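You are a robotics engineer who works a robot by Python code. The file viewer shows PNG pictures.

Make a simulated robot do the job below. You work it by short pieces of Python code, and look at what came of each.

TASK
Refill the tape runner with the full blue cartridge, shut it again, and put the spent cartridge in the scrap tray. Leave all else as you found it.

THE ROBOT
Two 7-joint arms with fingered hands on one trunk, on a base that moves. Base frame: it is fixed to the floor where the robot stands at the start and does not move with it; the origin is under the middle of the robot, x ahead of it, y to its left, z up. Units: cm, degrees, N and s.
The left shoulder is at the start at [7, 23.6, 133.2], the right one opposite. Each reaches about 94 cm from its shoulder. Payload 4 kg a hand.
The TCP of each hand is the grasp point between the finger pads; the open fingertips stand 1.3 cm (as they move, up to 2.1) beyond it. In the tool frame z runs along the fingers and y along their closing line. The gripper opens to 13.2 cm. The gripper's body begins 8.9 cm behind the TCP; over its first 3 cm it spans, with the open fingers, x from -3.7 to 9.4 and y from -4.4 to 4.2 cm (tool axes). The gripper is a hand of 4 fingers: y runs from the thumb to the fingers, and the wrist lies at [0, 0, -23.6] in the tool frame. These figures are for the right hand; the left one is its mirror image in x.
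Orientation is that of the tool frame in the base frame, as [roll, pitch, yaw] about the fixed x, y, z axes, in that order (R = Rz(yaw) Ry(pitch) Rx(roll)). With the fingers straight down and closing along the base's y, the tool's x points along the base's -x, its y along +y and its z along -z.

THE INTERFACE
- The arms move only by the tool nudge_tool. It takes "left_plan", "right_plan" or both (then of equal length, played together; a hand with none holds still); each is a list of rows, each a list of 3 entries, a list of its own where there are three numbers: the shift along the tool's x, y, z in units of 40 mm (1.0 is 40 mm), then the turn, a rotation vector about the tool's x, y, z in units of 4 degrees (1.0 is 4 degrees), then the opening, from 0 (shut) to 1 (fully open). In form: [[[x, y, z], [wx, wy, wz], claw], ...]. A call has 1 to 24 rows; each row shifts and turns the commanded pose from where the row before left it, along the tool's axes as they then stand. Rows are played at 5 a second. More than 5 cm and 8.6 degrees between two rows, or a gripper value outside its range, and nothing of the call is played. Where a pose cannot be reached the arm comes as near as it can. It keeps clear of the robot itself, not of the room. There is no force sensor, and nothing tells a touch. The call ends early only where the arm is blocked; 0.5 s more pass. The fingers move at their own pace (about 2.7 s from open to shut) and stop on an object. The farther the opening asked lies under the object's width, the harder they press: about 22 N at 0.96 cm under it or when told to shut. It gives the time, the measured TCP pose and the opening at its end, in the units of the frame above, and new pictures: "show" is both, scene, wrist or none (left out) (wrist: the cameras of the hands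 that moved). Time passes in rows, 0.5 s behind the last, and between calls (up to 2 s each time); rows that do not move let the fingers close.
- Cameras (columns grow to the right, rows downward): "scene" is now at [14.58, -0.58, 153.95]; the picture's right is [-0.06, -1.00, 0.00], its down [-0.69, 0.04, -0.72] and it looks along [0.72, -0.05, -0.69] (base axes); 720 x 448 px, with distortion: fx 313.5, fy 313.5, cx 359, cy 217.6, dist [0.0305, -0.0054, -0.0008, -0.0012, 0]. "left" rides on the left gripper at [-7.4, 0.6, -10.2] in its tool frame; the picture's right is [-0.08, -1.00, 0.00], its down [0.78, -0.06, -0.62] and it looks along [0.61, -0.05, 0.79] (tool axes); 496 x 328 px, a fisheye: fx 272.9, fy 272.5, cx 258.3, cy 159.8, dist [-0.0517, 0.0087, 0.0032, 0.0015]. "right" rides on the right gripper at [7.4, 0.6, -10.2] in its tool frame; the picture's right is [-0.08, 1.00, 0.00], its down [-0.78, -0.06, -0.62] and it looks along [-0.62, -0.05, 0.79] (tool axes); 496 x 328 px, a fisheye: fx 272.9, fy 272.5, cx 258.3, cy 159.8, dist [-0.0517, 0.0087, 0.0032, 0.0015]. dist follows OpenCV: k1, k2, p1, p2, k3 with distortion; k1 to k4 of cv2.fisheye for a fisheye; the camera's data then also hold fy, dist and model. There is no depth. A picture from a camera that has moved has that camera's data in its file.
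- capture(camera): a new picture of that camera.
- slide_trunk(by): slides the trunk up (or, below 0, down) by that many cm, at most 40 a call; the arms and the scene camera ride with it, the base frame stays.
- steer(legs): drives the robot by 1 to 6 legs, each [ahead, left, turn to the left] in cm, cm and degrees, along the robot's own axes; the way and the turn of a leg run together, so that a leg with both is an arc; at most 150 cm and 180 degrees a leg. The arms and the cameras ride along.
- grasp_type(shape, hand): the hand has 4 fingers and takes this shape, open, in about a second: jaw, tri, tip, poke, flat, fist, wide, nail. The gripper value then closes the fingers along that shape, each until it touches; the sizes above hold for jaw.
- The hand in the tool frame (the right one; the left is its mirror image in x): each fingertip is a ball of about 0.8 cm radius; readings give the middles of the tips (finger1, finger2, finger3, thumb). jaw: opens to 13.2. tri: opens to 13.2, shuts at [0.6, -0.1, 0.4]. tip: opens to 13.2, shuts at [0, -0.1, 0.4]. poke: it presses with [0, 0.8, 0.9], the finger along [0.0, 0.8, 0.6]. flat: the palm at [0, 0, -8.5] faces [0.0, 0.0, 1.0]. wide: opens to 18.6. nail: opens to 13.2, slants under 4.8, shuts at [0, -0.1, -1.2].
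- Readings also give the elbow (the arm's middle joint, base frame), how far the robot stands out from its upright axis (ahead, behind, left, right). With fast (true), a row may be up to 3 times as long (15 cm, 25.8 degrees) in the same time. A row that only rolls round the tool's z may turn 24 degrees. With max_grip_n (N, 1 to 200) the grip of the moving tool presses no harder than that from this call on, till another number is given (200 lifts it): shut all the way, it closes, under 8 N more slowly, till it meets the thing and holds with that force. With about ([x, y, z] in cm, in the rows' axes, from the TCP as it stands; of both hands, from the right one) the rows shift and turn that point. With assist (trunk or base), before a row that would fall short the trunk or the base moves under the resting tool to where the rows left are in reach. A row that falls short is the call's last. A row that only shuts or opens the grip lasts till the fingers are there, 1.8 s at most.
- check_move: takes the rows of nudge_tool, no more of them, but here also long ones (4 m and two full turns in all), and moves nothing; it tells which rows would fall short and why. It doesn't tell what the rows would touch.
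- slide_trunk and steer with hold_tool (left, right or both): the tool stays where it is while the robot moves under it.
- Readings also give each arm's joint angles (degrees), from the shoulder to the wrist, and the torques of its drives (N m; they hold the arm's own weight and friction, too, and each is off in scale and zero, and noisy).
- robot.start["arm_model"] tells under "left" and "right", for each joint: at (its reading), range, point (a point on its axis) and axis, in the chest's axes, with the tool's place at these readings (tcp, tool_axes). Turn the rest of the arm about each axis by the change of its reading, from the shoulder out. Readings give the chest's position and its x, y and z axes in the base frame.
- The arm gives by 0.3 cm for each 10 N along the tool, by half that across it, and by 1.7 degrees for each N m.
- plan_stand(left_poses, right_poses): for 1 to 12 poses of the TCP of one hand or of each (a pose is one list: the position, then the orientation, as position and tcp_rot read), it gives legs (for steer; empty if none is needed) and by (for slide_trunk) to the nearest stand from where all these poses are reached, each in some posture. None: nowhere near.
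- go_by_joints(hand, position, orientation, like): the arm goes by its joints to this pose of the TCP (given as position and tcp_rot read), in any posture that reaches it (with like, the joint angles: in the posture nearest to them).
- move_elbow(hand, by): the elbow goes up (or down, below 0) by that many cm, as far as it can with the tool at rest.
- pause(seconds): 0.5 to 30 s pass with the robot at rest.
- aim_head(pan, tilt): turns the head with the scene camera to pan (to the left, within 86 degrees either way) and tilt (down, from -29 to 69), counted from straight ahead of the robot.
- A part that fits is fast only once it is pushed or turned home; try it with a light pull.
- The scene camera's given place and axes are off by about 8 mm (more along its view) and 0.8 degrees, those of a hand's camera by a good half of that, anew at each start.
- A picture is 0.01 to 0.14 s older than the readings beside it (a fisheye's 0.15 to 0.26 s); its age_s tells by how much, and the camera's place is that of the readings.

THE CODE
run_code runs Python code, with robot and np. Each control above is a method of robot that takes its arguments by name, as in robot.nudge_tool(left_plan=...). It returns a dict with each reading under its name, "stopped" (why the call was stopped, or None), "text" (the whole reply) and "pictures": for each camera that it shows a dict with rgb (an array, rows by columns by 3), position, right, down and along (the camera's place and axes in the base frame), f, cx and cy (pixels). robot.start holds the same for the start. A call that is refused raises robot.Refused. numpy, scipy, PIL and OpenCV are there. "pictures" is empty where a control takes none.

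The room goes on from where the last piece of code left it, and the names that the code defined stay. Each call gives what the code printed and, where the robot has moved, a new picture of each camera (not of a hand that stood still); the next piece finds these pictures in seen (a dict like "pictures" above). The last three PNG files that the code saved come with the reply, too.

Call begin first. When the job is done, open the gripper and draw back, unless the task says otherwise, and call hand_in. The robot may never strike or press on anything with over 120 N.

Request:
begin()

```text
The code runs in /workdir/runs/start0.
time: 0.0
left_position: [48.41, -3.29, 95.05]
left_tcp_rot: [180.0, -0.1, -180.0]
left_gripper_width: 13.18
left_shape: jaw
left_fingertips: [[-2.2, 7.35, 0.49], [-0.06, 7.42, 0.47], [2.29, 7.39, 0.5], [0.07, -7.6, 0.42]]
left_joint angles: [95.1, 4.0, -108.6, 90.5, -71.7, 4.8, -93.5]
left_joint torques: [20.76, -0.12, 7.79, -0.22, -0.03, 0.26, 0.26]
left_elbow: [41.67, 22.99, 135.38]
right_position: [43.21, -47.13, 104.29]
right_tcp_rot: [-179.9, 0.0, -179.9]
right_gripper_width: 13.19
right_shape: jaw
right_fingertips: [[2.26, 7.42, 0.5], [0.0, 7.43, 0.47], [-2.26, 7.38, 0.51], [0.04, -7.51, 0.43]]
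right_joint angles: [-24.6, 137.2, -9.3, 114.0, -36.2, 23.5, 43.1]
right_joint torques: [13.2, 9.79, 3.84, -3.19, 0.08, -0.05, -0.13]
right_elbow: [20.16, -47.56, 154.84]
trunk travel left (down, up): [-81.1, 12.9]
robot x, y, heading: [0.01, 0.18, 0.0]
stands out: [58.4, 28.8, 30.5, 55.9]
chest position: [0.52, -0.04, 133.08]
chest axes: [[1.0, 0.0001, -0.0039], [-0.0001, 1.0, 0.0001], [0.0039, -0.0001, 1.0]]
head pan, tilt: [-3.6, 43.6]
at 0 s; pictures: scene, right, left
```

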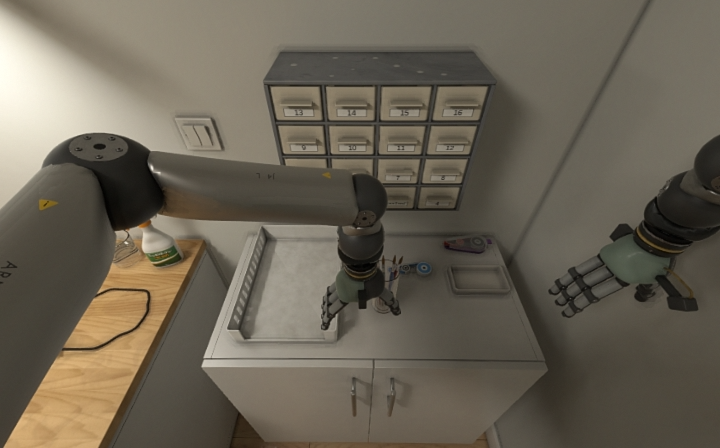

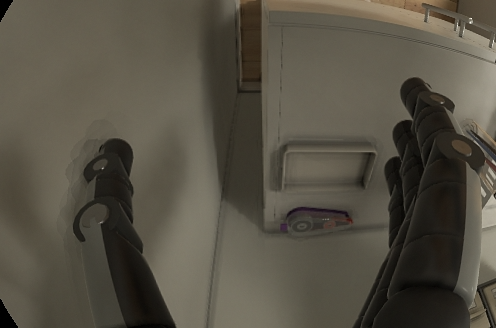

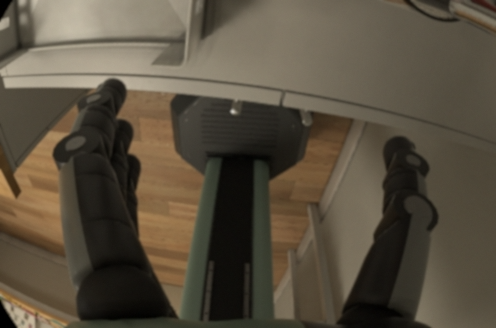

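```python
import numpy as np, cv2
from PIL import Image
s=robot.start
print(s.keys())
for k,v in s['pictures'].items():
    print(k,{kk:(vv if kk!='rgb' else vv.shape) for kk,vv in v.items()})
print(s['arm_model'])
def crop(p,x0,y0,x1,y1,k,name):
    im=Image.fromarray(np.asarray(p['rgb']).astype('uint8')).crop((x0,y0,x1,y1))
    im=im.resize((int((x1-x0)*k),int((y1-y0)*k)),Image.BICUBIC); im.save(name)
crop(s['pictures']['scene'],340,210,540,330,5,'a.png')
crop(s['pictures']['right'],250,120,410,250,6,'b.png')
```

```text
dict_keys(['stopped', 'text', 'time', 'left_position', 'left_tcp_rot', 'left_gripper_width', 'left_shape', 'left_fingertips', 'left_joint angles', 'left_joint torques', 'left_elbow', 'right_position', 'right_tcp_rot', 'right_gripper_width', 'right_shape', 'right_fingertips', 'right_joint angles', 'right_joint torques', 'right_elbow', 'trunk travel left (down, up)', 'robot x, y, heading', 'stands out', 'chest position', 'chest axes', 'head pan, tilt', 'pictures', 'arm_model'])
scene {'position': array([ 14.58,  -0.58, 153.95]), 'right': array([-6.26e-02, -9.98e-01,  2.00e-04]), 'down': array([-0.6915,  0.0433, -0.7211]), 'along': array([ 0.7196, -0.0453, -0.6929]), 'f': 313.5, 'cx': 359.0, 'cy': 217.6, 'fy': 313.5, 'dist': array([ 0.0305, -0.0054, -0.0008, -0.0012,  0.    ]), 'model': 'radial', 'age_s': 0.056, 'rgb': (448, 720, 3)}
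right {'position': array([ 35.84, -46.68, 114.34]), 'right': array([0.0749, 0.9972, 0.0019]), 'down': array([ 0.7859, -0.0601,  0.6154]), 'along': array([ 0.6138, -0.0446, -0.7882]), 'f': 272.9, 'cx': 258.3, 'cy': 159.8, 'fy': 272.5, 'dist': array([-0.0517,  0.0087,  0.0032,  0.0015]), 'model': 'fisheye', 'age_s': 0.2, 'rgb': (328, 496, 3)}
left {'position': array([ 55.86,  -2.72, 105.31]), 'right': array([ 0.0785, -0.9969,  0.0015]), 'down': array([-0.7842, -0.0609,  0.6174]), 'along': array([-0.6154, -0.0496, -0.7866]), 'f': 272.9, 'cx': 258.3, 'cy': 159.8, 'fy': 272.5, 'dist': array([-0.0517,  0.0087,  0.0032,  0.0015]), 'model': 'fisheye', 'age_s': 0.222, 'rgb': (328, 496, 3)}
{'left': {'at': [95.1, 3.98, -108.62, 90.51, -71.69, 4.81, -93.5], 'range': [[-66.0, 170.0], [-23.0, 147.0], [-147.0, 147.0], [2.0, 144.0], [-84.0, 84.0], [-115.0, 115.0], [-172.0, 172.0]], 'point': [[6.48, 16.25, 0.05], [6.48, 23.57, 0.05], [16.83, 24.3, 1.02], [41.28, 23.02, 2.29], [46.82, -3.3, -6.19], [47.52, -3.26, -14.0], [47.56, -3.26, -19.5]], 'axis': [[0.0, -1.0, 0.0001], [-0.0928, 0.0001, 0.9957], [-0.9933, -0.0694, -0.0925], [0.0659, 0.3184, -0.9457], [-0.9941, -0.0609, -0.0897], [-0.0611, 0.9981, -0.0005], [-0.006, 0.0001, 1.0]], 'slides': [False, False, False, False, False, False, False], 'tcp': [47.66, -3.26, -37.64], 'tool_axes': [[-1.0, -0.0001, -0.006], [-0.0001, 1.0, -0.0001], [0.006, -0.0001, -1.0]]}, 'right': {'at': [-24.64, 137.17, -9.26, 114.05, -36.19, 23.52, 43.15], 'range': [[-66.0, 170.0], [-23.0, 147.0], [-147.0, 147.0], [2.0, 144.0], [-84.0, 84.0], [-115.0, 115.0], [-172.0, 172.0]], 'point': [[6.48, -16.21, 0.05], [6.48, -23.53, 0.06], [9.64, -30.61, 7.02], [19.69, -47.51, 21.66], [40.03, -44.87, 2.32], [42.22, -47.16, -4.87], [42.25, -47.15, -10.37]], 'axis': [[0.0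, -1.0, 0.0001], [-0.9106, 0.0, 0.4133], [0.3031, -0.6798, 0.6679], [0.4239, 0.7239, 0.5444], [0.6246, -0.6689, 0.4031], [0.7294, 0.6841, 0.005], [0.0066, 0.0002, -1.0]], 'slides': [False, False, False, False, False, False, False], 'tcp': [42.37, -47.15, -28.5], 'tool_axes': [[-1.0, -0.0003, -0.0066], [-0.0003, 1.0, 0.0002], [0.0066, 0.0002, -1.0]]}}
at 0 s; pictures: a.png, b.png
```

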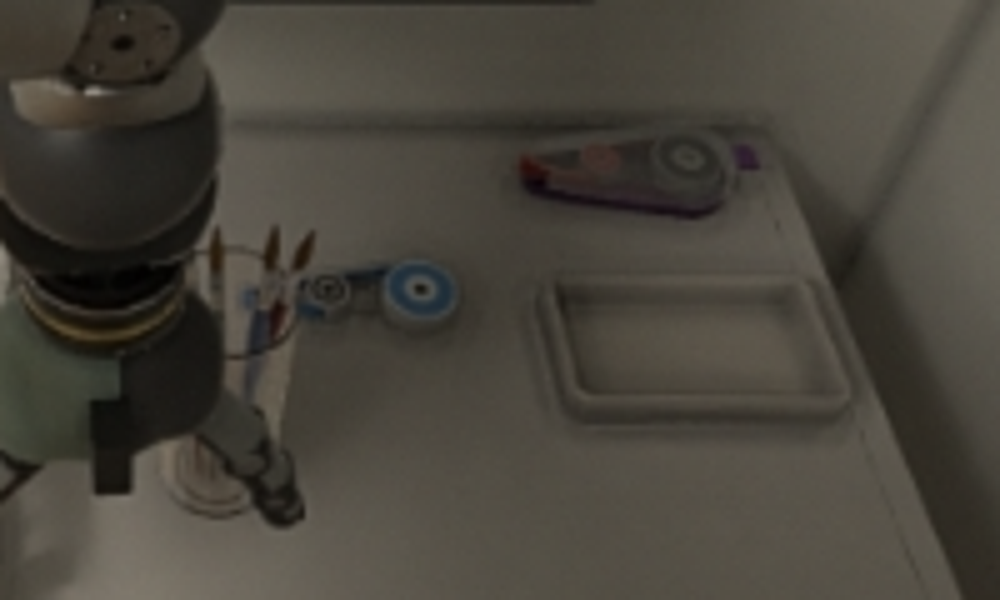

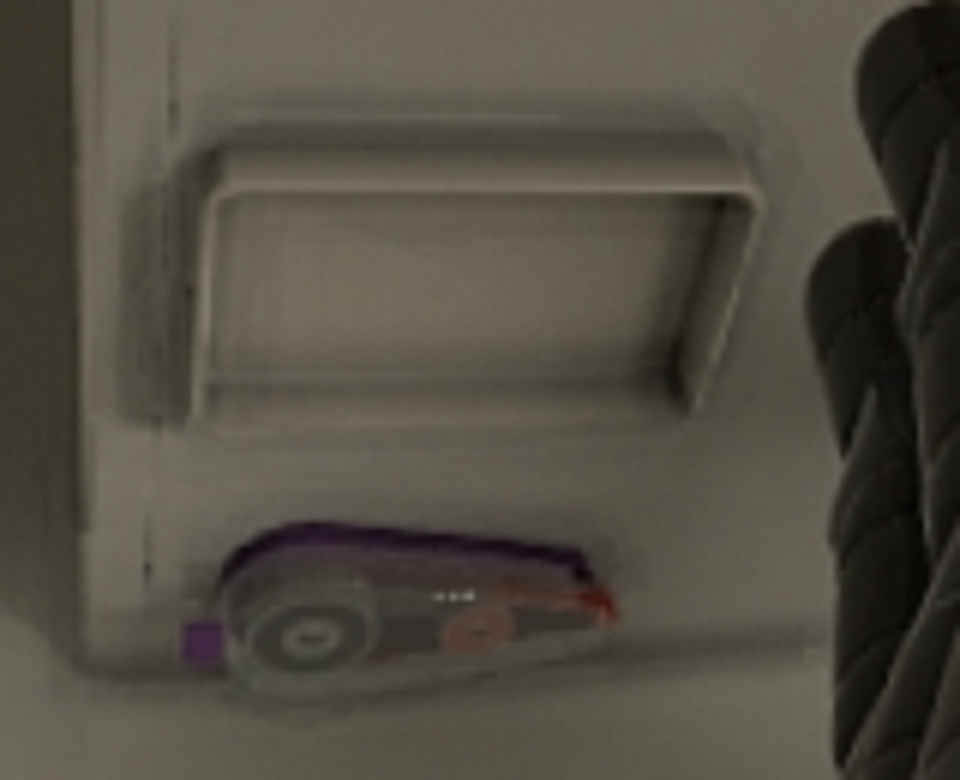

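```python
from scipy.spatial.transform import Rotation as Rot
import math
def camR(p): return np.array([p['right'],p['down'],p['along']]).T
def Kof(p): return np.array([[p['f'],0,p['cx']],[0,p.get('fy',p['f']),p['cy']],[0,0,1.]])
def ray(p,u,v):
    pt=np.array([[[u,v]]],float)
    if p['model']=='fisheye':
        n=cv2.fisheye.undistortPoints(pt,Kof(p),np.array(p['dist'],float))[0,0]
    else:
        n=cv2.undistortPoints(pt,Kof(p),np.array(p['dist'],float))[0,0]
    d=camR(p)@np.array([n[0],n[1],1.]); return np.array(p['position'],float),d/np.linalg.norm(d)
def proj(p,X):
    X=np.atleast_2d(np.array(X,float)); Xc=(X-np.array(p['position']))@camR(p)
    if p['model']=='fisheye':
        r=np.hypot(Xc[:,0],Xc[:,1]); th=np.arctan2(r,Xc[:,2]); k=p['dist']
        td=th*(1+k[0]*th**2+k[1]*th**4+k[2]*th**6+k[3]*th**8)
        sc=np.where(r>1e-9,td/np.maximum(r,1e-9),0)
        return np.c_[p['f']*Xc[:,0]*sc+p['cx'],p['fy']*Xc[:,1]*sc+p['cy']]
    uv,_=cv2.projectPoints(Xc.reshape(-1,1,3),np.zeros(3),np.zeros(3),Kof(p),np.array(p['dist'],float))
    return uv.reshape(-1,2)
def onz(p,u,v,z):
    o,d=ray(p,u,v); return o+d*(z-o[2])/d[2]
def tri(obs):
    A=np.zeros((3,3));b=np.zeros(3);rs=[]
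    for p,u,v in obs:
        o,d=ray(p,u,v);M=np.eye(3)-np.outer(d,d);A+=M;b+=M@o;rs.append((o,M))
    X=np.linalg.solve(A,b)
    return X,[round(float(np.linalg.norm(M@(X-o))),2) for o,M in rs]
np.set_printoptions(precision=2,suppress=True)
S0=s['pictures']['scene'];R0=s['pictures']['right'];L0=s['pictures']['left']
print('hub',tri([(S0,340+688/5,210+157/5),(R0,250+312/6,120+638/6)]))
print('tab',tri([(S0,340+747/5,210+157/5),(R0,250+203/6,120+645/6)]))
print('tip',tri([(S0,340+525/5,210+162/5),(R0,250+608/6,120+610/6)]))
print('tray c',tri([(S0,340+575/5,210+400/5),(R0,250+755/6,120+190/6)]))
print('tray c',tri([(S0,340+847/5,210+397/5),(R0,250+215/6,120+190/6)]))
print('corner',tri([(S0,340+770/5,210+125/5),(R0,250+85/6,120+660/6)]))
```

```text
hub (array([ 77.05, -41.19,  82.13]), [0.52, 0.52])
tab (array([ 76.65, -44.67,  82.37]), [0.55, 0.55])
tip (array([ 77.45, -31.18,  81.87]), [0.48, 0.48])
tray c (array([ 60.87, -29.51,  81.26]), [0.41, 0.41])
tray c (array([ 60.2 , -44.24,  81.01]), [0.28, 0.28])
corner (array([ 81.47, -48.72,  79.39]), [0.25, 0.25])
at 0 s; pictures: none, as the robot has not moved
```

```python
ST={}
def upd(r):
    for k,v in r.items():
        if k not in('pictures','text'): ST[k]=v
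    return r
upd(s)
GRIP={'left':1.0,'right':1.0}
def E2R(e): return Rot.from_euler('xyz',e,degrees=True).as_matrix()
def R2E(R): return Rot.from_matrix(R).as_euler('xyz',degrees=True)
def pose(h): return np.array(ST[h+'_position'],float),E2R(ST[h+'_tcp_rot'])
def rows_to(p0,R0,p1,R1,g0,g1,step=3.0,ang=6.0,n=None):
    rv=Rot.from_matrix(R0.T@R1).as_rotvec()
    if n is None:
        n=max(1,int(math.ceil(max(np.linalg.norm(p1-p0)/step,np.degrees(np.linalg.norm(rv))/ang))))
    rows=[];R=R0.copy()
    for i in range(n):
        d=R.T@((p1-p0)/n)
        rows.append([list(map(float,d/4)),list(map(float,np.degrees(rv/n)/4)),float(g0+(g1-g0)*(i+1)/n)])
        R=R@Rot.from_rotvec(rv/n).as_matrix()
    return rows
def rep(h):
    print(h,'pos',np.array(ST[h+'_position']),'rot',np.array(ST[h+'_tcp_rot']),'w',ST[h+'_gripper_width'],'stop',ST['stopped'],'t',ST['time'])
def play(h,rows,show='none',**kw):
    r=None
    for i in range(0,len(rows),24):
        last=i+24>=len(rows)
        a={h+'_plan':rows[i:i+24]}
        if last and show!='none': a['show']=show
        r=upd(robot.nudge_tool(**a,**kw))
        if r['stopped']: print('STOPPED',r['stopped']);break
    GRIP[h]=rows[-1][2]
    return r
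def move(h,p=None,R=None,g=None,step=3.0,ang=6.0,show='none',quiet=False,**kw):
    p0,R0=pose(h)
    p1=p0 if p is None else np.array(p,float)
    R1=R0 if R is None else (np.array(R) if np.ndim(R)==2 else E2R(R))
    g1=GRIP[h] if g is None else g
    r=play(h,rows_to(p0,R0,p1,R1,g1,g1,step,ang),show,**kw)
    if not quiet: rep(h)
    return r
def chk(h,wps):
    p0,R0=pose(h);rows=[]
    for p,R in wps:
        R1=np.array(R) if np.ndim(R)==2 else E2R(R); p1=np.array(p,float)
        rows+=rows_to(p0,R0,p1,R1,GRIP[h],GRIP[h],n=1);p0,R0=p1,R1
    r=robot.check_move(**{h+'_plan':rows});print(r['text'])
r=move('left',[46,-3.3,106])
r=move('left',[42,22,108])
print(r['text'])
```

```text
STOPPED stopped in row 3 (right hand): the arm was blocked; the commanded pose is now the measured one
left pos [48.01 -3.13 97.34] rot [ 180.    -0.2 -180. ] w 13.19 stop stopped in row 3 (right hand): the arm was blocked; the commanded pose is now the measured one t 0.9
left pos [ 41.76  21.8  107.95] rot [-179.8   -0.1 -179.9] w 13.19 stop None t 3.3
time: 3.3
left_position: [41.76, 21.8, 107.95]
left_tcp_rot: [-179.8, -0.1, -179.9]
left_gripper_width: 13.19
left_shape: jaw
left_fingertips: [[-2.2, 7.35, 0.49], [-0.06, 7.42, 0.47], [2.29, 7.39, 0.5], [0.07, -7.6, 0.42]]
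left_joint angles: [123.1, 47.0, -117.9, 129.3, -73.8, 15.3, -101.0]
left_joint torques: [14.72, -5.32, 6.89, -1.47, -0.09, 0.36, 0.28]
left_elbow: [29.43, 47.07, 145.67]
right_position: [42.98, -47.05, 104.31]
right_tcp_rot: [180.0, 0.0, -179.9]
right_gripper_width: 13.19
right_shape: jaw
right_fingertips: [[2.26, 7.42, 0.5], [0.0, 7.43, 0.47], [-2.26, 7.38, 0.51], [0.04, -7.51, 0.43]]
right_joint angles: [-24.7, 137.3, -9.1, 113.8, -36.3, 23.9, 43.1]
right_joint torques: [12.61, 12.98, 4.26, -3.54, 0.03, -0.1, -0.12]
right_elbow: [20.07, -47.46, 154.39]
left joints allow a turn about the tool's z of: [70.0, -270.0]
trunk travel left (down, up): [-81.2, 12.8]
robot x, y, heading: [0.01, 0.18, 0.0]
stands out: [51.8, 28.8, 54.9, 55.9]
chest position: [0.3, -0.08, 133.07]
chest axes: [[1.0, -0.0001, -0.0023], [0.0001, 1.0, -0.0002], [0.0023, 0.0002, 1.0]]
head pan, tilt: [-3.6, 43.6]
at 3 s; pictures: scene, left
```

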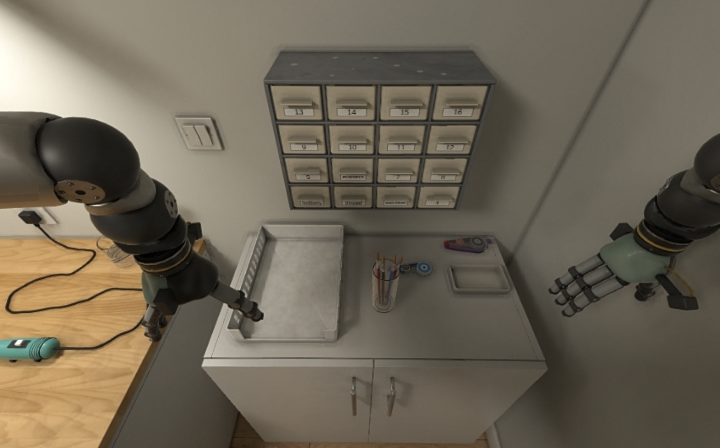

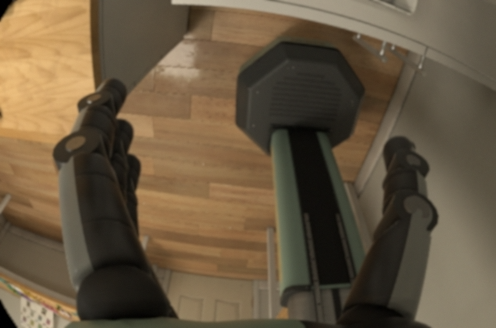

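```python
def onx(p,u,v,x):
    o,d=ray(p,u,v); return o+d*(x-o[0])/d[0]
def ony(p,u,v,y):
    o,d=ray(p,u,v); return o+d*(y-o[1])/d[1]
S=seen['scene']
for uv in [(648,0),(600,95),(510,265)]: print('corner',onx(S,*uv,82))
for uv in [(203,360),(546,362),(250,233),(494,235),(384,303),(384,310),(423,268),(392,269)]: print(uv,onz(S,*uv,79.5))
for uv in [(279,52),(475,52)]: print('boxtop back',onx(S,*uv,82))
zt=onx(S,475,52,82)[2]
for uv in [(264,84),(496,84)]: print('boxtop front',onz(S,*uv,zt))
xf=onz(S,496,84,zt)[0]
for uv in [(290,209),(457,209)]: print('boxbottom front',onx(S,*uv,xf))
for uv in [(238,92),(215,240),(207,320)]: print('R', onz(R0,*uv,0), onx(R0,*uv,82))
crop(S,340,210,540,330,5,'a.png')
crop(S,250,40,510,220,4,'b.png')
```

```text
corner [ 82.   -58.67 141.57]
corner [ 82.   -59.44 123.96]
corner [ 82.   -60.18  61.57]
(203, 360) [46.66 33.39 79.5 ]
(546, 362) [ 41.27 -45.3   79.5 ]
(250, 233) [86.79 30.33 79.5 ]
(494, 235) [ 80.96 -48.43  79.5 ]
(384, 303) [ 58.54 -10.02  79.5 ]
(384, 310) [56.49 -9.78 79.5 ]
(423, 268) [ 69.3  -22.83  79.5 ]
(392, 269) [ 69.5  -13.71  79.5 ]
boxtop back [ 82.    10.77 134.44]
boxtop back [ 82.   -28.27 133.72]
boxtop front [ 67.95  11.71 133.72]
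boxtop front [ 65.53 -26.32 133.72]
boxbottom front [ 65.53  11.18 108.19]
boxbottom front [ 65.53 -26.   106.08]
R [ 85.09 -59.43   0.  ] [ 82.   -58.63   7.18]
R [196.75 -90.29   0.  ] [ 82.   -59.19  81.54]
R [ 396.46 -143.71   -0.  ] [ 82.  -59.1  99.7]
at 3 s; pictures: a.png, b.png
```

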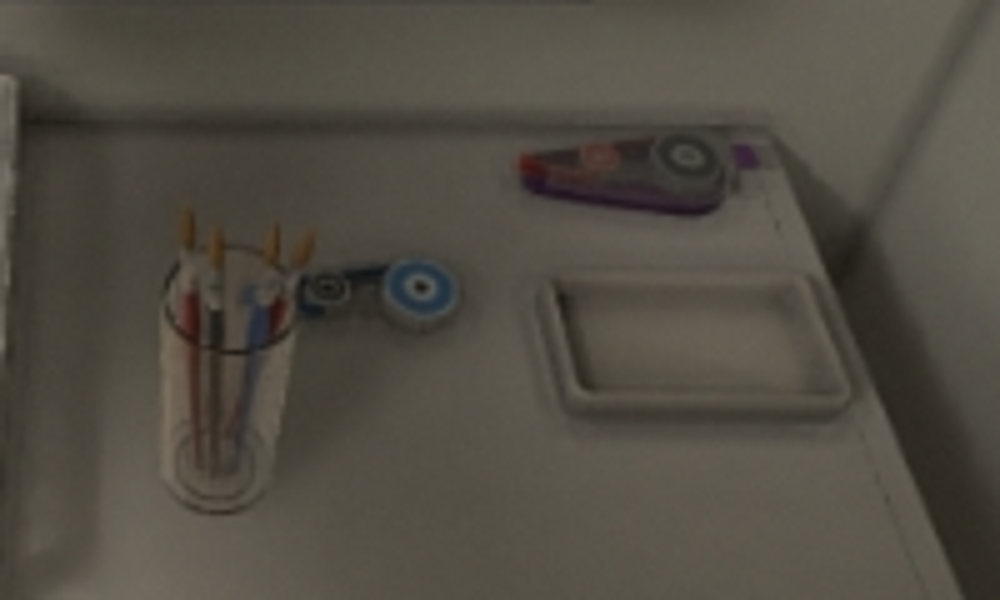

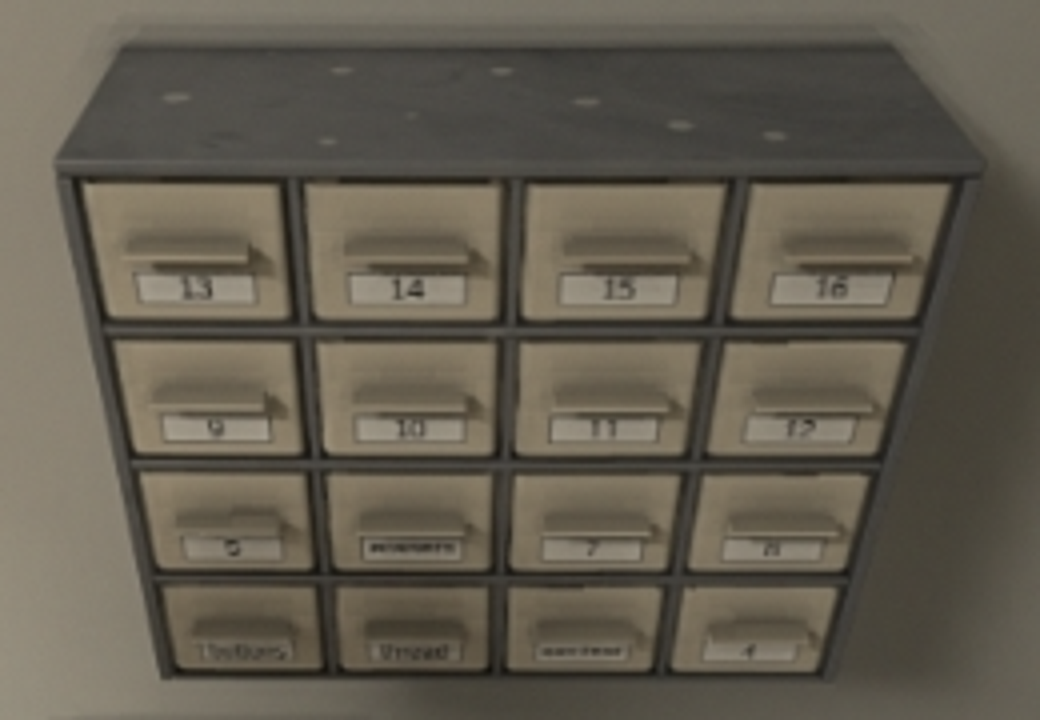

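```python
class Stop(Exception): pass
def play(h,rows,show='none',allow=False,**kw):
    r=None
    for i in range(0,len(rows),24):
        last=i+24>=len(rows)
        a={h+'_plan':rows[i:i+24]}
        if last and show!='none': a['show']=show
        r=upd(robot.nudge_tool(**a,**kw))
        GRIP[h]=rows[min(i+23,len(rows)-1)][2]
        if r['stopped']:
            print('STOPPED',r['stopped']); rep(h)
            if not allow: raise Stop(r['stopped'])
            break
    return r
r=move('right',[44,-36,104],[180,0,180])
print(r['text'])
chk('right',[([62,-36,95],[180,0,176])])
chk('right',[([76,-37,82],[180,0,176])])
print(robot.plan_stand(right_poses=[[76,-37,82,180,0,176]])['text'])
```

```text
STOPPED stopped in row 4 (right hand): the arm was blocked; the commanded pose is now the measured one
right pos [ 43.95 -41.35 104.13] rot [-179.6    0.  -179.7] w 13.19 stop stopped in row 4 (right hand): the arm was blocked; the commanded pose is now the measured one t 5.3
Traceback (most recent call last):
  File "code5", line 16, in <module>
    r=move('right',[44,-36,104],[180,0,180])
  File "code3", line 39, in move
    r=play(h,rows_to(p0,R0,p1,R1,g1,g1,step,ang),show,**kw)
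  File "code5", line 13, in play
    if not allow: raise Stop(r['stopped'])
                  ^^^^^^^^^^^^^^^^^^^^^^^^
Stop: stopped in row 4 (right hand): the arm was blocked; the commanded pose is now the measured one
at 5 s; pictures: scene, right
```

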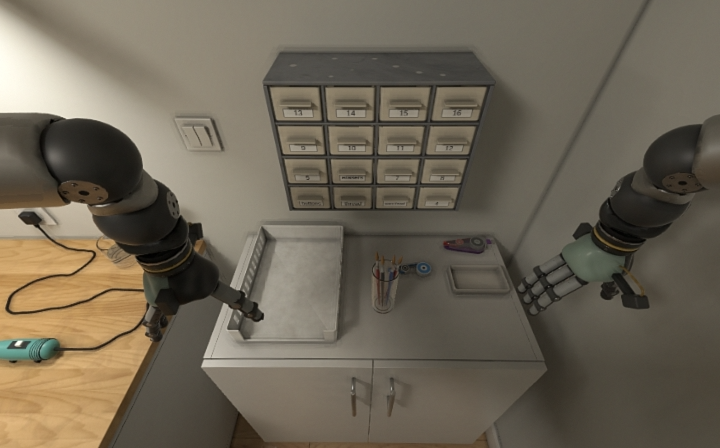

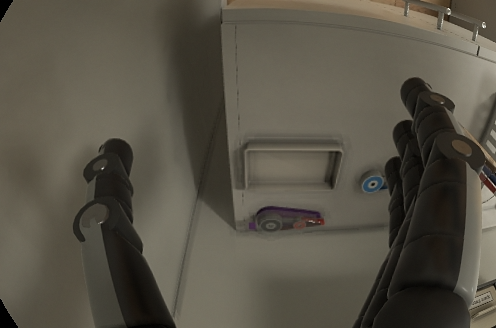

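```python
for k,v in ST.items(): print(k,v)
L=seen['left'] if 'left' in seen else None
print(seen.keys())
if L is not None:
    for uv in [(100,87),(188,33),(236,75),(362,90),(320,150),(283,42),(385,140),(410,70),(345,200)]: print(uv,onz(L,*uv,0),onz(L,*uv,15))
```

```text
stopped stopped in row 4 (right hand): the arm was blocked; the commanded pose is now the measured one
time 5.3
left_position [41.95, 21.8, 108.0]
left_tcp_rot [-179.9, -0.1, -180.0]
left_gripper_width 13.19
left_shape jaw
left_fingertips [[-2.2, 7.35, 0.49], [-0.06, 7.42, 0.47], [2.29, 7.39, 0.5], [0.07, -7.6, 0.42]]
left_joint angles [122.8, 46.8, -118.0, 129.1, -73.8, 15.0, -101.0]
left_joint torques [15.66, -4.77, 6.94, -1.11, -0.09, 0.28, 0.31]
left_elbow [29.49, 47.08, 145.96]
right_position [43.95, -41.35, 104.13]
right_tcp_rot [-179.6, 0.0, -179.7]
right_gripper_width 13.19
right_shape jaw
right_fingertips [[2.26, 7.42, 0.5], [0.0, 7.43, 0.47], [-2.26, 7.38, 0.51], [0.04, -7.51, 0.43]]
right_joint angles [-28.2, 137.3, 1.4, 118.5, -40.8, 20.1, 50.9]
right_joint torques [14.13, 10.13, 4.21, -2.8, 0.07, -0.01, -0.27]
right_elbow [21.84, -47.34, 154.18]
trunk travel left (down, up) [-81.1, 12.9]
robot x, y, heading [0.03, 0.14, 0.0]
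stands out [52.0, 28.8, 54.7, 55.3]
chest position [0.43, -0.09, 133.19]
chest axes [[1.0, 0.0, -0.0031], [0.0, 1.0, 0.0009], [0.0031, -0.0009, 1.0]]
head pan, tilt [-3.6, 43.6]
arm_model {'left': {'at': [95.1, 3.98, -108.62, 90.51, -71.69, 4.81, -93.5], 'range': [[-66.0, 170.0], [-23.0, 147.0], [-147.0, 147.0], [2.0, 144.0], [-84.0, 84.0], [-115.0, 115.0], [-172.0, 172.0]], 'point': [[6.48, 16.25, 0.05], [6.48, 23.57, 0.05], [16.83, 24.3, 1.02], [41.28, 23.02, 2.29], [46.82, -3.3, -6.19], [47.52, -3.26, -14.0], [47.56, -3.26, -19.5]], 'axis': [[0.0, -1.0, 0.0001], [-0.0928, 0.0001, 0.9957], [-0.9933, -0.0694, -0.0925], [0.0659, 0.3184, -0.9457], [-0.9941, -0.0609, -0.0897], [-0.0611, 0.9981, -0.0005], [-0.006, 0.0001, 1.0]], 'slides': [False, False, False, False, False, False, False], 'tcp': [47.66, -3.26, -37.64], 'tool_axes': [[-1.0, -0.0001, -0.006], [-0.0001, 1.0, -0.0001], [0.006, -0.0001, -1.0]]}, 'right': {'at': [-24.64, 137.17, -9.26, 114.05, -36.19, 23.52, 43.15], 'range': [[-66.0, 170.0], [-23.0, 147.0], [-147.0, 147.0], [2.0, 144.0], [-84.0, 84.0], [-115.0, 115.0], [-172.0, 172.0]], 'point': [[6.48, -16.21, 0.05], [6.48, -23.53, 0.06], [9.64, -30.61, 7.02], [19.69, -47.51, 21.66], [40.03, -44.87, 2.32], [42.22, -47.16, -4.87], [42.25, -47.15, -10.37]], 'axis': [[0.0, -1.0, 0.0001], [-0.9106, 0.0, 0.4133], [0.3031, -0.6798, 0.6679], [0.4239, 0.7239, 0.5444], [0.6246, -0.6689, 0.4031], [0.7294, 0.6841, 0.005], [0.0066, 0.0002, -1.0]], 'slides': [False, False, False, False, False, False, False], 'tcp': [42.37, -47.15, -28.5], 'tool_axes': [[-1.0, -0.0003, -0.0066], [-0.0003, 1.0, 0.0002], [0.0066, 0.0002, -1.0]]}}
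left joints allow a turn about the tool's z of [70.0, -270.0]
stopped in row 3 (right hand) the arm was blocked; the commanded pose is now the measured one
right joints allow a turn about the tool's z of [130.0, -220.0]
stopped in row 4 (right hand) the arm was blocked; the commanded pose is now the measured one
dict_keys(['scene', 'right', 'left'])
(100, 87) [ -1.04 101.9    0.  ] [ 5.36 91.8  15.  ]
(188, 33) [25.08 51.4   0.  ] [28.16 47.72 15.  ]
(236, 75) [ 5.2  29.13  0.  ] [10.8  28.27 15.  ]
(362, 90) [  4.3  -32.35  -0.  ] [ 10.01 -25.41  15.  ]
(320, 150) [-33.86 -17.92   0.  ] [-23.3 -12.8  15. ]
(283, 42) [22.78  9.47  0.  ] [26.15 11.11 15.  ]
(385, 140) [-23.45 -55.43   0.  ] [-14.21 -45.56  15.  ]
(410, 70) [ 20.14 -56.67   0.  ] [ 23.84 -46.64  15.  ]
(345, 200) [-72.47 -44.36   0.  ] [-57.01 -35.89  15.  ]
at 5 s; pictures: none, as the robot has not moved
```

```python
S=seen['scene']
b=onx(S,205,240,88);print('bench back corner',b, onz(S,90,448,b[2]))
r=upd(robot.steer(legs=[[0,12,0]]))
print(r['text'])
```

```text
bench back corner [88.   45.81 76.13] [32.45 51.95 76.13]
time: 7.1
left_position: [41.86, 33.78, 107.81]
left_tcp_rot: [-180.0, -0.2, -179.8]
left_gripper_width: 13.19
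left_shape: jaw
left_fingertips: [[-2.2, 7.35, 0.49], [-0.06, 7.42, 0.47], [2.29, 7.39, 0.5], [0.07, -7.6, 0.42]]
left_joint angles: [122.9, 46.8, -118.0, 129.1, -73.8, 15.1, -100.9]
left_joint torques: [14.89, -5.07, 7.0, -1.64, 0.07, 0.28, 0.31]
left_elbow: [29.27, 58.6, 145.98]
right_position: [43.9, -29.34, 104.33]
right_tcp_rot: [-179.6, 0.0, -179.7]
right_gripper_width: 13.19
right_shape: jaw
right_fingertips: [[2.26, 7.42, 0.5], [0.0, 7.43, 0.47], [-2.26, 7.38, 0.51], [0.04, -7.51, 0.43]]
right_joint angles: [-28.1, 137.2, 1.4, 118.6, -40.8, 20.1, 50.9]
right_joint torques: [13.18, 9.66, 4.24, -3.35, 0.03, -0.09, -0.17]
right_elbow: [22.07, -35.19, 154.36]
trunk travel left (down, up): [-81.1, 12.9]
robot x, y, heading: [0.16, 11.68, 0.2]
stands out: [52.0, 28.8, 54.9, 55.1]
chest position: [0.32, 11.84, 133.28]
chest axes: [[1.0, 0.0027, -0.003], [-0.0027, 1.0, -0.0007], [0.003, 0.0007, 1.0]]
head pan, tilt: [-3.6, 43.6]
at 7 s; pictures: scene, right, left
```

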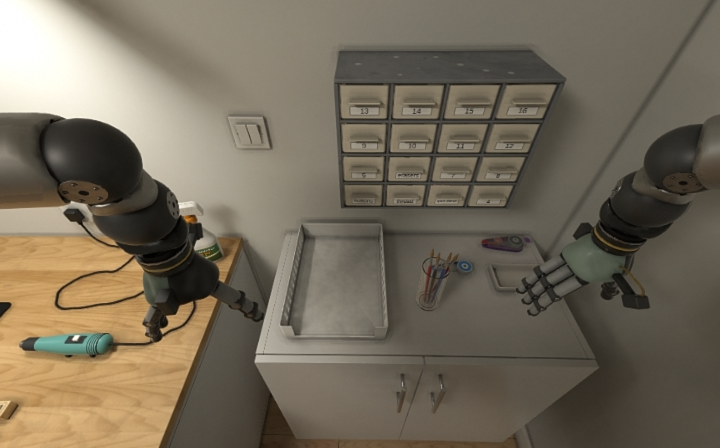

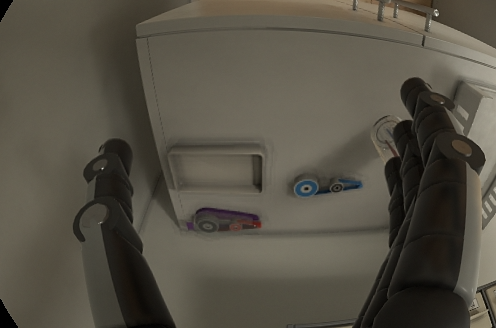

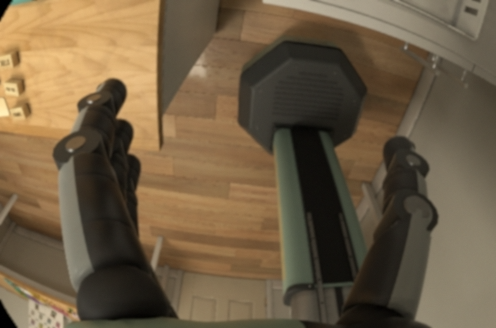

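```python
AM=s['arm_model']
def fk(h,q=None):
    m=AM[h];q=np.array(ST[h+'_joint angles'] if q is None else q,float)
    T=np.eye(4);pts=[]
    for i in range(7):
        p=np.array(m['point'][i]);a=np.array(m['axis'][i],float);a/=np.linalg.norm(a)
        pts.append(T[:3,:3]@p+T[:3,3])
        Ri=Rot.from_rotvec(a*np.radians(q[i]-m['at'][i])).as_matrix()
        Ti=np.eye(4);Ti[:3,:3]=Ri;Ti[:3,3]=p-Ri@p;T=T@Ti
    pts.append(T[:3,:3]@np.array(m['tcp'])+T[:3,3])
    C=np.array(ST['chest axes']).T;c=np.array(ST['chest position'])
    return np.array(pts)@C.T+c, C@T[:3,:3]@np.array(m['tool_axes']).T
def arm(h):
    P,R=fk(h);print(h,'q',ST[h+'_joint angles'],'elbow',P[3],'j5',P[4],'j6',P[5],'wall gap',round(P[3][1]-8-(-53.7-0.068*P[3][0]),1))
arm('right');print(fk('right'))
r=play('right',[[[0,0,0],[0,0,-15/4],0.6]]*12)
rep('right');arm('right')
def tiltR(t,yaw=0):
    # camera on far side, fingers tilted forward by t from straight down, heading yaw
    return Rot.from_euler('z',yaw,degrees=True).as_matrix()@Rot.from_euler('y',-t,degrees=True).as_matrix()@E2R([180,0,0])
print(tiltR(38))
chk('right',[([60,-34,92],tiltR(38,-10)),([74,-38,87],tiltR(38,-10))])
```

```text
right q [-28.1, 137.2, 1.4, 118.6, -40.8, 20.1, 50.9] elbow [ 21.71 -35.16 154.41] j5 [ 41.25 -27.41 135.63] j6 [ 43.39 -29.16 128.27] wall gap 12.0
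(array([[  6.84,  -4.35, 133.32],
       [  6.86, -11.67, 133.34],
       [ 10.48, -18.73, 140.09],
       [ 21.71, -35.16, 154.41],
       [ 41.25, -27.41, 135.63],
       [ 43.39, -29.16, 128.27],
       [ 43.41, -29.18, 122.77],
       [ 43.5 , -29.3 , 104.64]]), array([[-1.  , -0.01,  0.  ],
       [-0.01,  1.  , -0.01],
       [-0.  , -0.01, -1.  ]]))
right pos [ 44.  -29.5 104.4] rot [179.6  -0.1   0.4] w 7.86 stop None t 10.5
right q [-28.7, 132.7, 5.9, 118.4, -47.2, 18.7, -130.8] elbow [ 21.17 -37.17 152.68] j5 [ 41.48 -27.53 135.67] j6 [ 43.43 -29.22 128.25] wall gap 10.0
[[ 0.79 -0.    0.62]
 [ 0.   -1.   -0.  ]
 [ 0.62  0.   -0.79]]
right hand would fall short: row 2 (row 2: joint 1, 2 at its end (1 is at the shoulder); short by 10.7 cm and 0.0 degrees; another posture of the arm reaches the last pose; with assist the robot looks for a place from which the rows are in reach)
right fingertips at the last pose, as now bent (base frame): [[75.1, -43.0, 88.0], [73.3, -42.6, 86.6], [71.5, -42.3, 85.1], [74.9, -33.2, 86.6]]
at 11 s; pictures: scene, right
```

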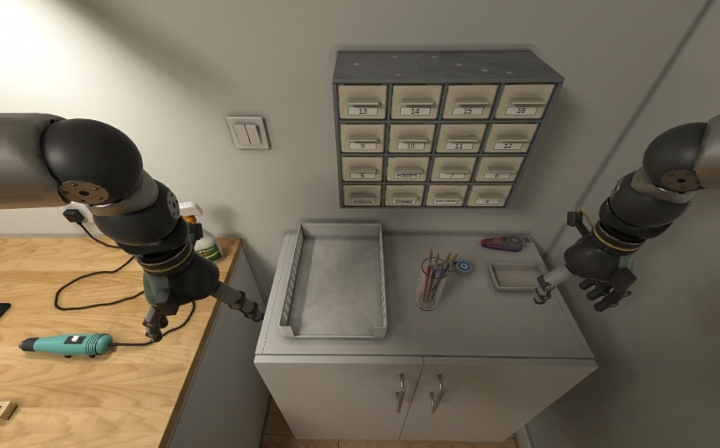

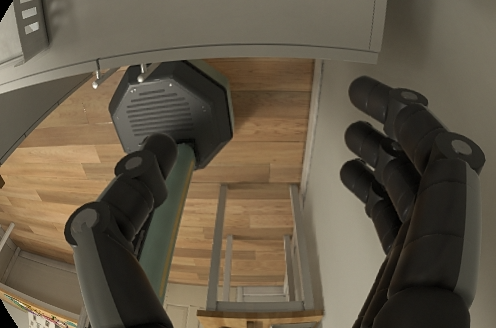

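```python
from scipy.optimize import least_squares
def ik(h,p,R,q0,w=0.003):
    lo,hi=np.array(AM[h]['range']).T
    def f(q):
        P,Rt=fk(h,q)
        return np.r_[P[-1]-p,np.degrees(Rot.from_matrix(Rt.T@R).as_rotvec())*0.5,w*(q-q0)]
    r=least_squares(f,np.clip(q0,lo+1,hi-1),bounds=(lo,hi))
    return r.x,np.linalg.norm(r.fun[:6])
rng=np.random.default_rng(0)
def iks(h,p,R,n=12):
    lo,hi=np.array(AM[h]['range']).T;out=[]
    for i in range(n):
        q,e=ik(h,np.array(p,float),R,rng.uniform(lo,hi))
        if e<0.5: out.append(q)
    for q in sorted(out,key=lambda q:q[0]): print(q.round(0),'elbow',fk(h,q)[0][3])
    return out
o=iks('right',[56,-32,100],tiltR(38,-10),16)
print()
o2=iks('right',[74,-38,87],tiltR(38,-10),16)
L=seen['left']
for uv in [(160,0),(160,148)]: print(onz(L,*uv,76))
for uv in [(218,32),(165,110)]: print(onz(L,*uv,0))
```

```text
[ -64.  101.   45.  117.  -40.  -30. -144.] elbow [ 15.93 -45.54 135.1 ]
[ -43.  147.  -13.  118.    3.  -24. -117.] elbow [ 28.86 -31.35 152.22]
[  46.   81.  -57.  116.  -50.  -34. -150.] elbow [ 14.01 -45.76 128.98]
[  56.   82.  -68.  116.  -49.  -33. -149.] elbow [ 14.23 -45.81 129.84]
[ 90. -23. 104. 114.  70. -43. -77.] elbow [ 40.1   -1.05 132.76]
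[  92.   82. -108.  117.  -44.  -31. -146.] elbow [ 15.05 -45.8  132.6 ]
[ 125.    5.  147.  118.   31.  -27. -100.] elbow [ 36.72 -16.46 150.89]

[ 31.  24.   8.  58. -30. -49. 116.] elbow [ 25.67 -26.65 107.85]
[ 31.  14.  23.  60. -17. -56.  90.] elbow [ 26.82 -21.4  106.27]
[ 36.   4.  37.  61.   2. -58.  59.] elbow [ 29.45 -15.95 106.96]
[ 39.   0.  43.  61.  10. -58.  46.] elbow [ 30.82 -14.22 107.98]
[ 43.  -2.  48.  60.  17. -56.  35.] elbow [ 32.13 -12.97 109.19]
[ 48.  48. -52.  56. -36. -23. 170.] elbow [ 27.04 -35.82 117.83]
[ 50.  48. -56.  57. -35. -22. 172.] elbow [ 27.23 -36.03 118.4 ]
[ 50.  48. -56.  57. -35. -22. 172.] elbow [ 27.24 -36.02 118.41]
[  63.   51.  -84.   58.  -30.  -14. -172.] elbow [ 28.84 -36.79 122.48]
[ 68.  -6.  93.  56.  37. -35. -23.] elbow [ 39.29 -11.46 120.25]
[ 91.  10. 147.  59.  26. -10. -73.] elbow [ 40.91 -19.53 131.05]
[ 91.  10. 147.  59.  26. -10. -73.] elbow [ 40.91 -19.53 131.05]
[46.25 49.34 76.  ]
[17.36 51.49 76.  ]
[25.11 49.86  0.  ]
[-15.53  76.66   0.  ]
at 11 s; pictures: none, as the robot has not moved
```

```python
r=upd(robot.steer(legs=[[0,3,10]]))
print(ST['robot x, y, heading'],ST['stopped']);rep('right');arm('right')
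def wallgap(P,rad=8): return P[1]-rad-(-53.7-0.068*P[0])
def simj(h,q1):
    q0=np.array(ST[h+'_joint angles'])
    for t in np.linspace(0,1,9):
        P,R=fk(h,q0+(q1-q0)*t);print(round(t,2),'elbow',P[3],'gap',round(wallgap(P[3]),1),'j5',P[4],'tcp',P[-1])
q1,e=ik('right',np.array([56,-28,104.]),tiltR(38,0),np.array([50,70,-60,110,-45,-30,-150.]));print(q1,e)
simj('right',q1)
```

```text
[-0.14, 14.98, 10.5] None
right pos [ 50.19 -17.83 104.44] rot [179.5   0.   10.7] w 7.86 stop None t 12.2
right q [-28.7, 132.7, 5.9, 118.4, -47.2, 18.7, -130.8] elbow [ 29.3  -29.46 152.7 ] j5 [ 47.58 -16.39 135.68] j6 [ 49.79 -17.72 128.26] wall gap 18.2
[  50.24  104.22  -67.01  123.28  -37.9   -19.37 -155.04] 0.0014327472086977963
0.0 elbow [ 29.3  -29.46 152.7 ] gap 18.2 j5 [ 47.58 -16.39 135.68] tcp [ 49.91 -17.88 104.63]
0.12 elbow [ 25.51 -31.92 152.94] gap 15.5 j5 [ 45.85 -20.61 137.03] tcp [ 51.25 -22.31 106.23]
0.25 elbow [ 21.96 -34.19 152.27] gap 13.0 j5 [ 43.84 -24.28 137.52] tcp [ 51.91 -25.98 107.21]
0.38 elbow [ 18.82 -36.21 150.81] gap 10.8 j5 [ 41.82 -27.27 137.18] tcp [ 52.22 -28.75 107.52]
0.5 elbow [ 16.27 -37.93 148.71] gap 8.9 j5 [ 40.04 -29.49 136.14] tcp [ 52.45 -30.51 107.21]
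0.62 elbow [ 14.41 -39.34 146.16] gap 7.3 j5 [ 38.68 -30.89 134.57] tcp [ 52.85 -31.25 106.48]
0.75 elbow [ 13.33 -40.42 143.36] gap 6.2 j5 [ 37.84 -31.46 132.72] tcp [ 53.55 -30.99 105.54]
0.88 elbow [ 13.01 -41.16 140.55] gap 5.4 j5 [ 37.55 -31.26 130.84] tcp [ 54.61 -29.85 104.64]
1.0 elbow [ 13.44 -41.59 137.92] gap 5.0 j5 [ 37.76 -30.37 129.14] tcp [ 56. -28. 104.]
at 12 s; pictures: scene, right, left
```

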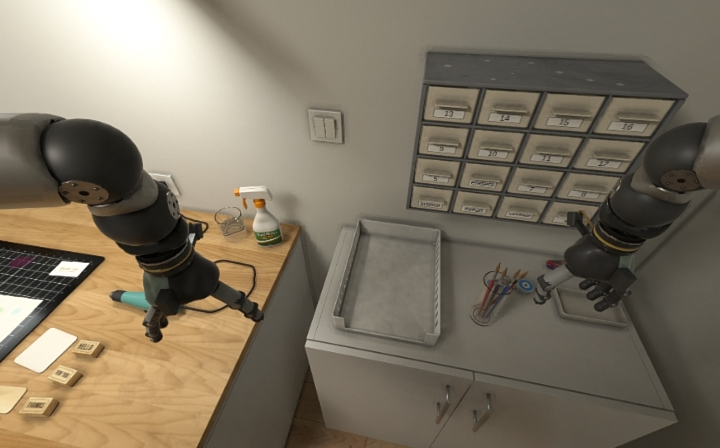

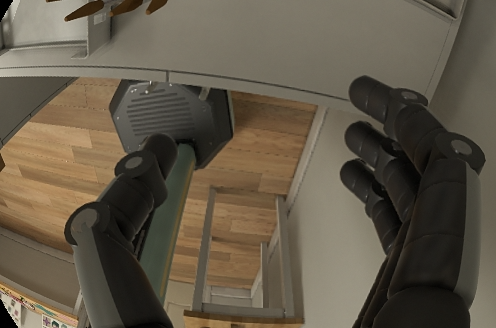

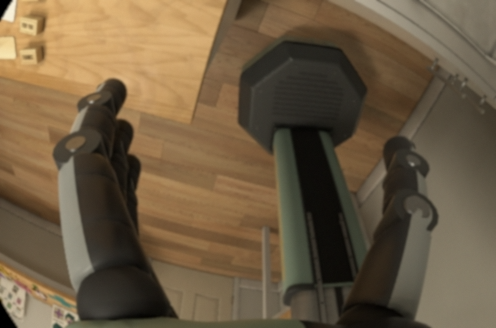

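```python
pt=np.array([60,-34,98.]);Rt=tiltR(38,-8)
q1,e=ik('right',pt,Rt,np.array([55,60,-60,100,-45,-30,-150.]));print(q1,e)
simj('right',q1)
r=upd(robot.go_by_joints(hand='right',position=list(map(float,pt)),orientation=list(map(float,R2E(Rt))),like=list(map(float,q1))))
rep('right');arm('right')
```

```text
[  47.34   96.55  -71.61  108.46  -31.18  -20.73 -157.1 ] 0.0016134605934124584
0.0 elbow [ 29.3  -29.46 152.7 ] gap 18.2 j5 [ 47.58 -16.39 135.68] tcp [ 49.91 -17.88 104.63]
0.12 elbow [ 25.55 -32.31 152.42] gap 15.1 j5 [ 46.34 -21.63 136.67] tcp [ 52.18 -23.05 105.94]
0.25 elbow [ 22.13 -34.85 151.19] gap 12.4 j5 [ 44.69 -26.25 136.64] tcp [ 53.54 -27.65 106.53]
0.38 elbow [ 19.26 -37.02 149.15] gap 10.0 j5 [ 42.98 -30.06 135.6 ] tcp [ 54.33 -31.4  106.27]
0.5 elbow [ 17.12 -38.78 146.5 ] gap 8.1 j5 [ 41.53 -32.89 133.69] tcp [ 54.92 -34.1  105.22]
0.62 elbow [ 15.81 -40.1  143.48] gap 6.7 j5 [ 40.57 -34.67 131.16] tcp [ 55.62 -35.65 103.55]
0.75 elbow [ 15.38 -40.97 140.34] gap 5.8 j5 [ 40.27 -35.39 128.34] tcp [ 56.64 -36.05 101.58]
0.88 elbow [ 15.81 -41.4  137.34] gap 5.4 j5 [ 40.63 -35.12 125.55] tcp [ 58.1  -35.43  99.62]
1.0 elbow [ 17.02 -41.41 134.73] gap 5.4 j5 [ 41.61 -34.01 123.08] tcp [ 60. -34.  98.]
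right pos [ 60.01 -33.84  98.12] rot [-179.8  -37.6   -8.2] w 7.86 stop None t 15.5
right q [41.5, 97.5, -65.6, 109.4, -31.5, -20.4, -155.9] elbow [ 16.76 -41.56 134.99] j5 [ 41.3  -34.   123.36] j6 [ 45.25 -32.02 116.87] wall gap 5.3
at 15 s; pictures: scene, right
```

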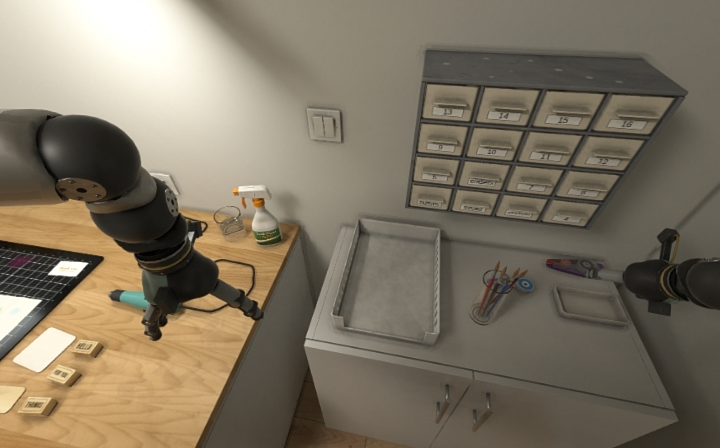

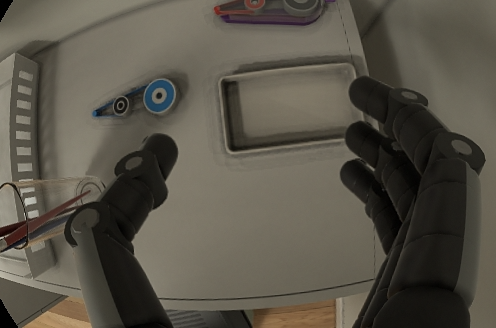

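```python
PICS={}
def snap(cam,name=None):
    r=upd(robot.capture(camera=cam));p=r['pictures'][cam]
    if name: PICS[name]=p
    return p
PICS['r1']=seen['right']
def enh(p,x0,y0,x1,y1,k,name,grid=False,gain=True):
    a=np.asarray(p['rgb']).astype('float32')[y0:y1,x0:x1]
    if gain:
        hi=np.percentile(a,99.7);lo=np.percentile(a,0.2);a=np.clip((a-lo)/(hi-lo),0,1)**0.85*255
    a=cv2.resize(a,None,fx=k,fy=k,interpolation=cv2.INTER_CUBIC);a=np.clip(a,0,255).astype('uint8')
    if grid:
        for x in range((x0//20+1)*20,x1,20):
            X=int((x-x0+0.5)*k);cv2.line(a,(X,0),(X,10),(255,255,0),1);cv2.putText(a,str(x),(X-12,22),0,0.4,(255,255,0),1)
        for y in range((y0//20+1)*20,y1,20):
            Y=int((y-y0+0.5)*k);cv2.line(a,(0,Y),(10,Y),(255,255,0),1);cv2.putText(a,str(y),(12,Y+4),0,0.4,(255,255,0),1)
    Image.fromarray(a).save(name)
chk('right',[([73,-38,88],tiltR(38,-8))])
move('right',[68,-37,92],tiltR(38,-8),g=1.0);arm('right')
move('right',[74,-38,87],tiltR(38,-8),g=1.0,step=2);arm('right')
robot.pause(seconds=0.5)
p=snap('right','r2')
enh(p,130,30,390,200,4,'a.png',True)
```

```text
every row is in reach
right fingertips at the last pose, as now bent (base frame): [[74.5, -43.1, 89.0], [72.7, -42.9, 87.6], [70.9, -42.6, 86.2], [74.0, -33.4, 87.6]]
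right pos [ 68.   -37.26  91.95] rot [179.7 -38.1  -7.9] w 13.2 stop None t 16.8
right q [41.9, 81.6, -65.6, 85.4, -29.0, -15.6, -167.1] elbow [ 22.94 -39.64 128.43] j5 [ 48.51 -36.63 116.96] j6 [ 53.07 -35.19 110.72] wall gap 7.6
right pos [ 74.1  -37.92  87.01] rot [179.7 -38.1  -7.9] w 13.2 stop None t 18.2
right q [50.3, 67.9, -73.6, 63.6, -27.0, -9.7, -173.4] elbow [ 28.87 -35.62 124.  ] j5 [ 54.38 -36.64 112.05] j6 [ 59.2  -36.01 105.88] wall gap 12.0
at 19 s; pictures: scene, right, a.png
```

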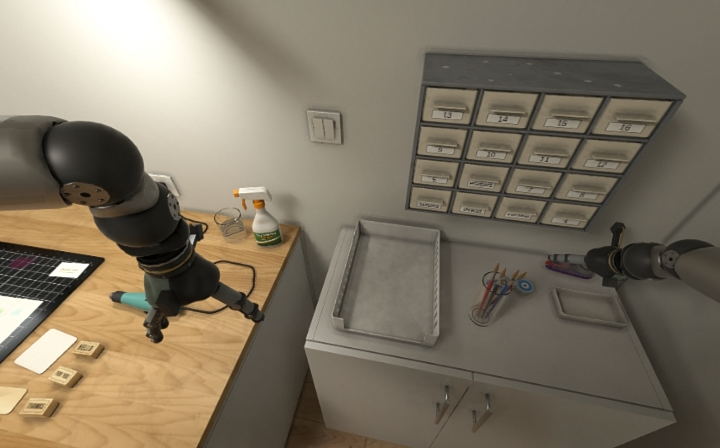

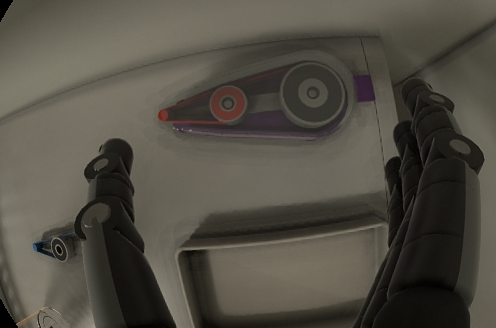

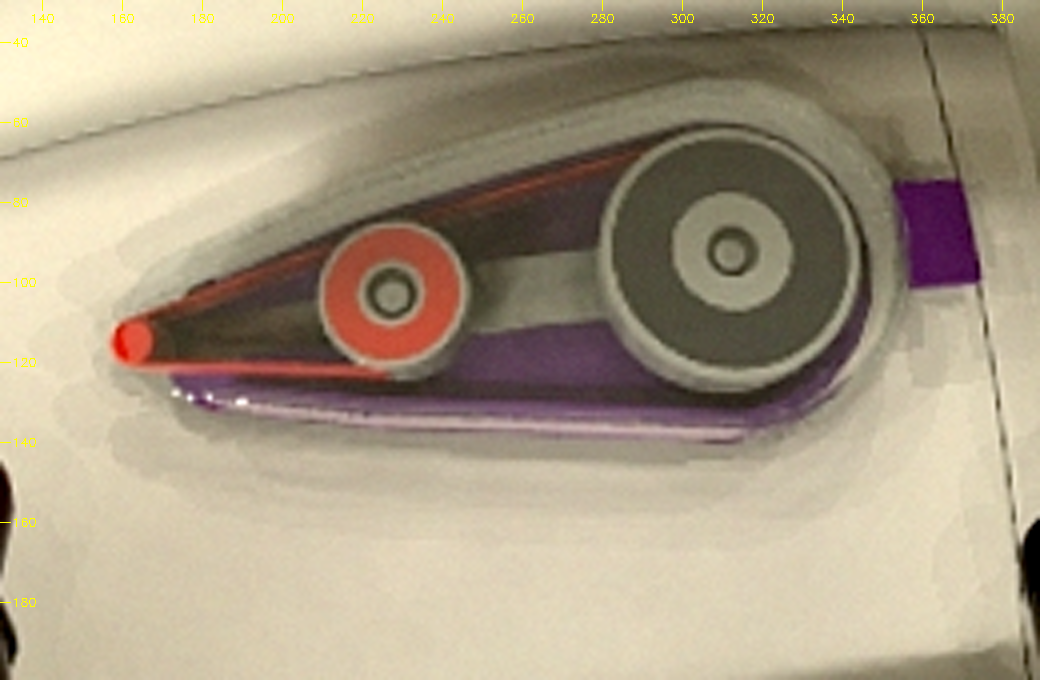

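```python
move('right',[68,-38,89],tiltR(38,-8),g=1.0,step=2)
robot.pause(seconds=0.5);p=snap('right','r3')
move('right',[60,-35,98],tiltR(30,-8),g=0.6);arm('right')
r=play('right',[[[0,0,0],[0,0,15/4],0.6]]*12)
rep('right');arm('right')
def nearR(t,yaw=0):
    # camera on the near side, fingers tilted forward by t
    return Rot.from_euler('z',yaw,degrees=True).as_matrix()@Rot.from_euler('y',-t,degrees=True).as_matrix()@E2R([180,0,180])
chk('right',[([68,-37,90],nearR(25,-10)),([73,-38,86.5],nearR(25,-10))])
```

```text
right pos [ 67.92 -37.95  88.97] rot [-179.7  -37.9   -7.8] w 13.2 stop None t 20.1
right pos [ 59.94 -34.94  97.94] rot [-179.9  -30.2   -8.3] w 7.92 stop None t 22.5
right q [50.3, 93.5, -67.5, 103.3, -45.4, -15.5, -155.6] elbow [ 18.12 -41.39 133.89] j5 [ 44.23 -34.79 125.56] j6 [ 47.55 -33.34 118.59] wall gap 5.5
right pos [ 60.06 -34.95  97.9 ] rot [179.6  30.2 171.8] w 7.92 stop None t 25.4
right q [49.1, 93.9, -65.8, 103.3, -45.6, -14.8, 24.4] elbow [ 18.18 -41.39 133.55] j5 [ 44.39 -34.93 125.44] j6 [ 47.76 -33.53 118.48] wall gap 5.5
every row is in reach
right fingertips at the last pose, as now bent (base frame): [[72.0, -33.2, 85.1], [74.0, -33.6, 86.1], [76.1, -34.0, 87.1], [72.2, -43.0, 86.3]]
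at 25 s; pictures: scene, right
```

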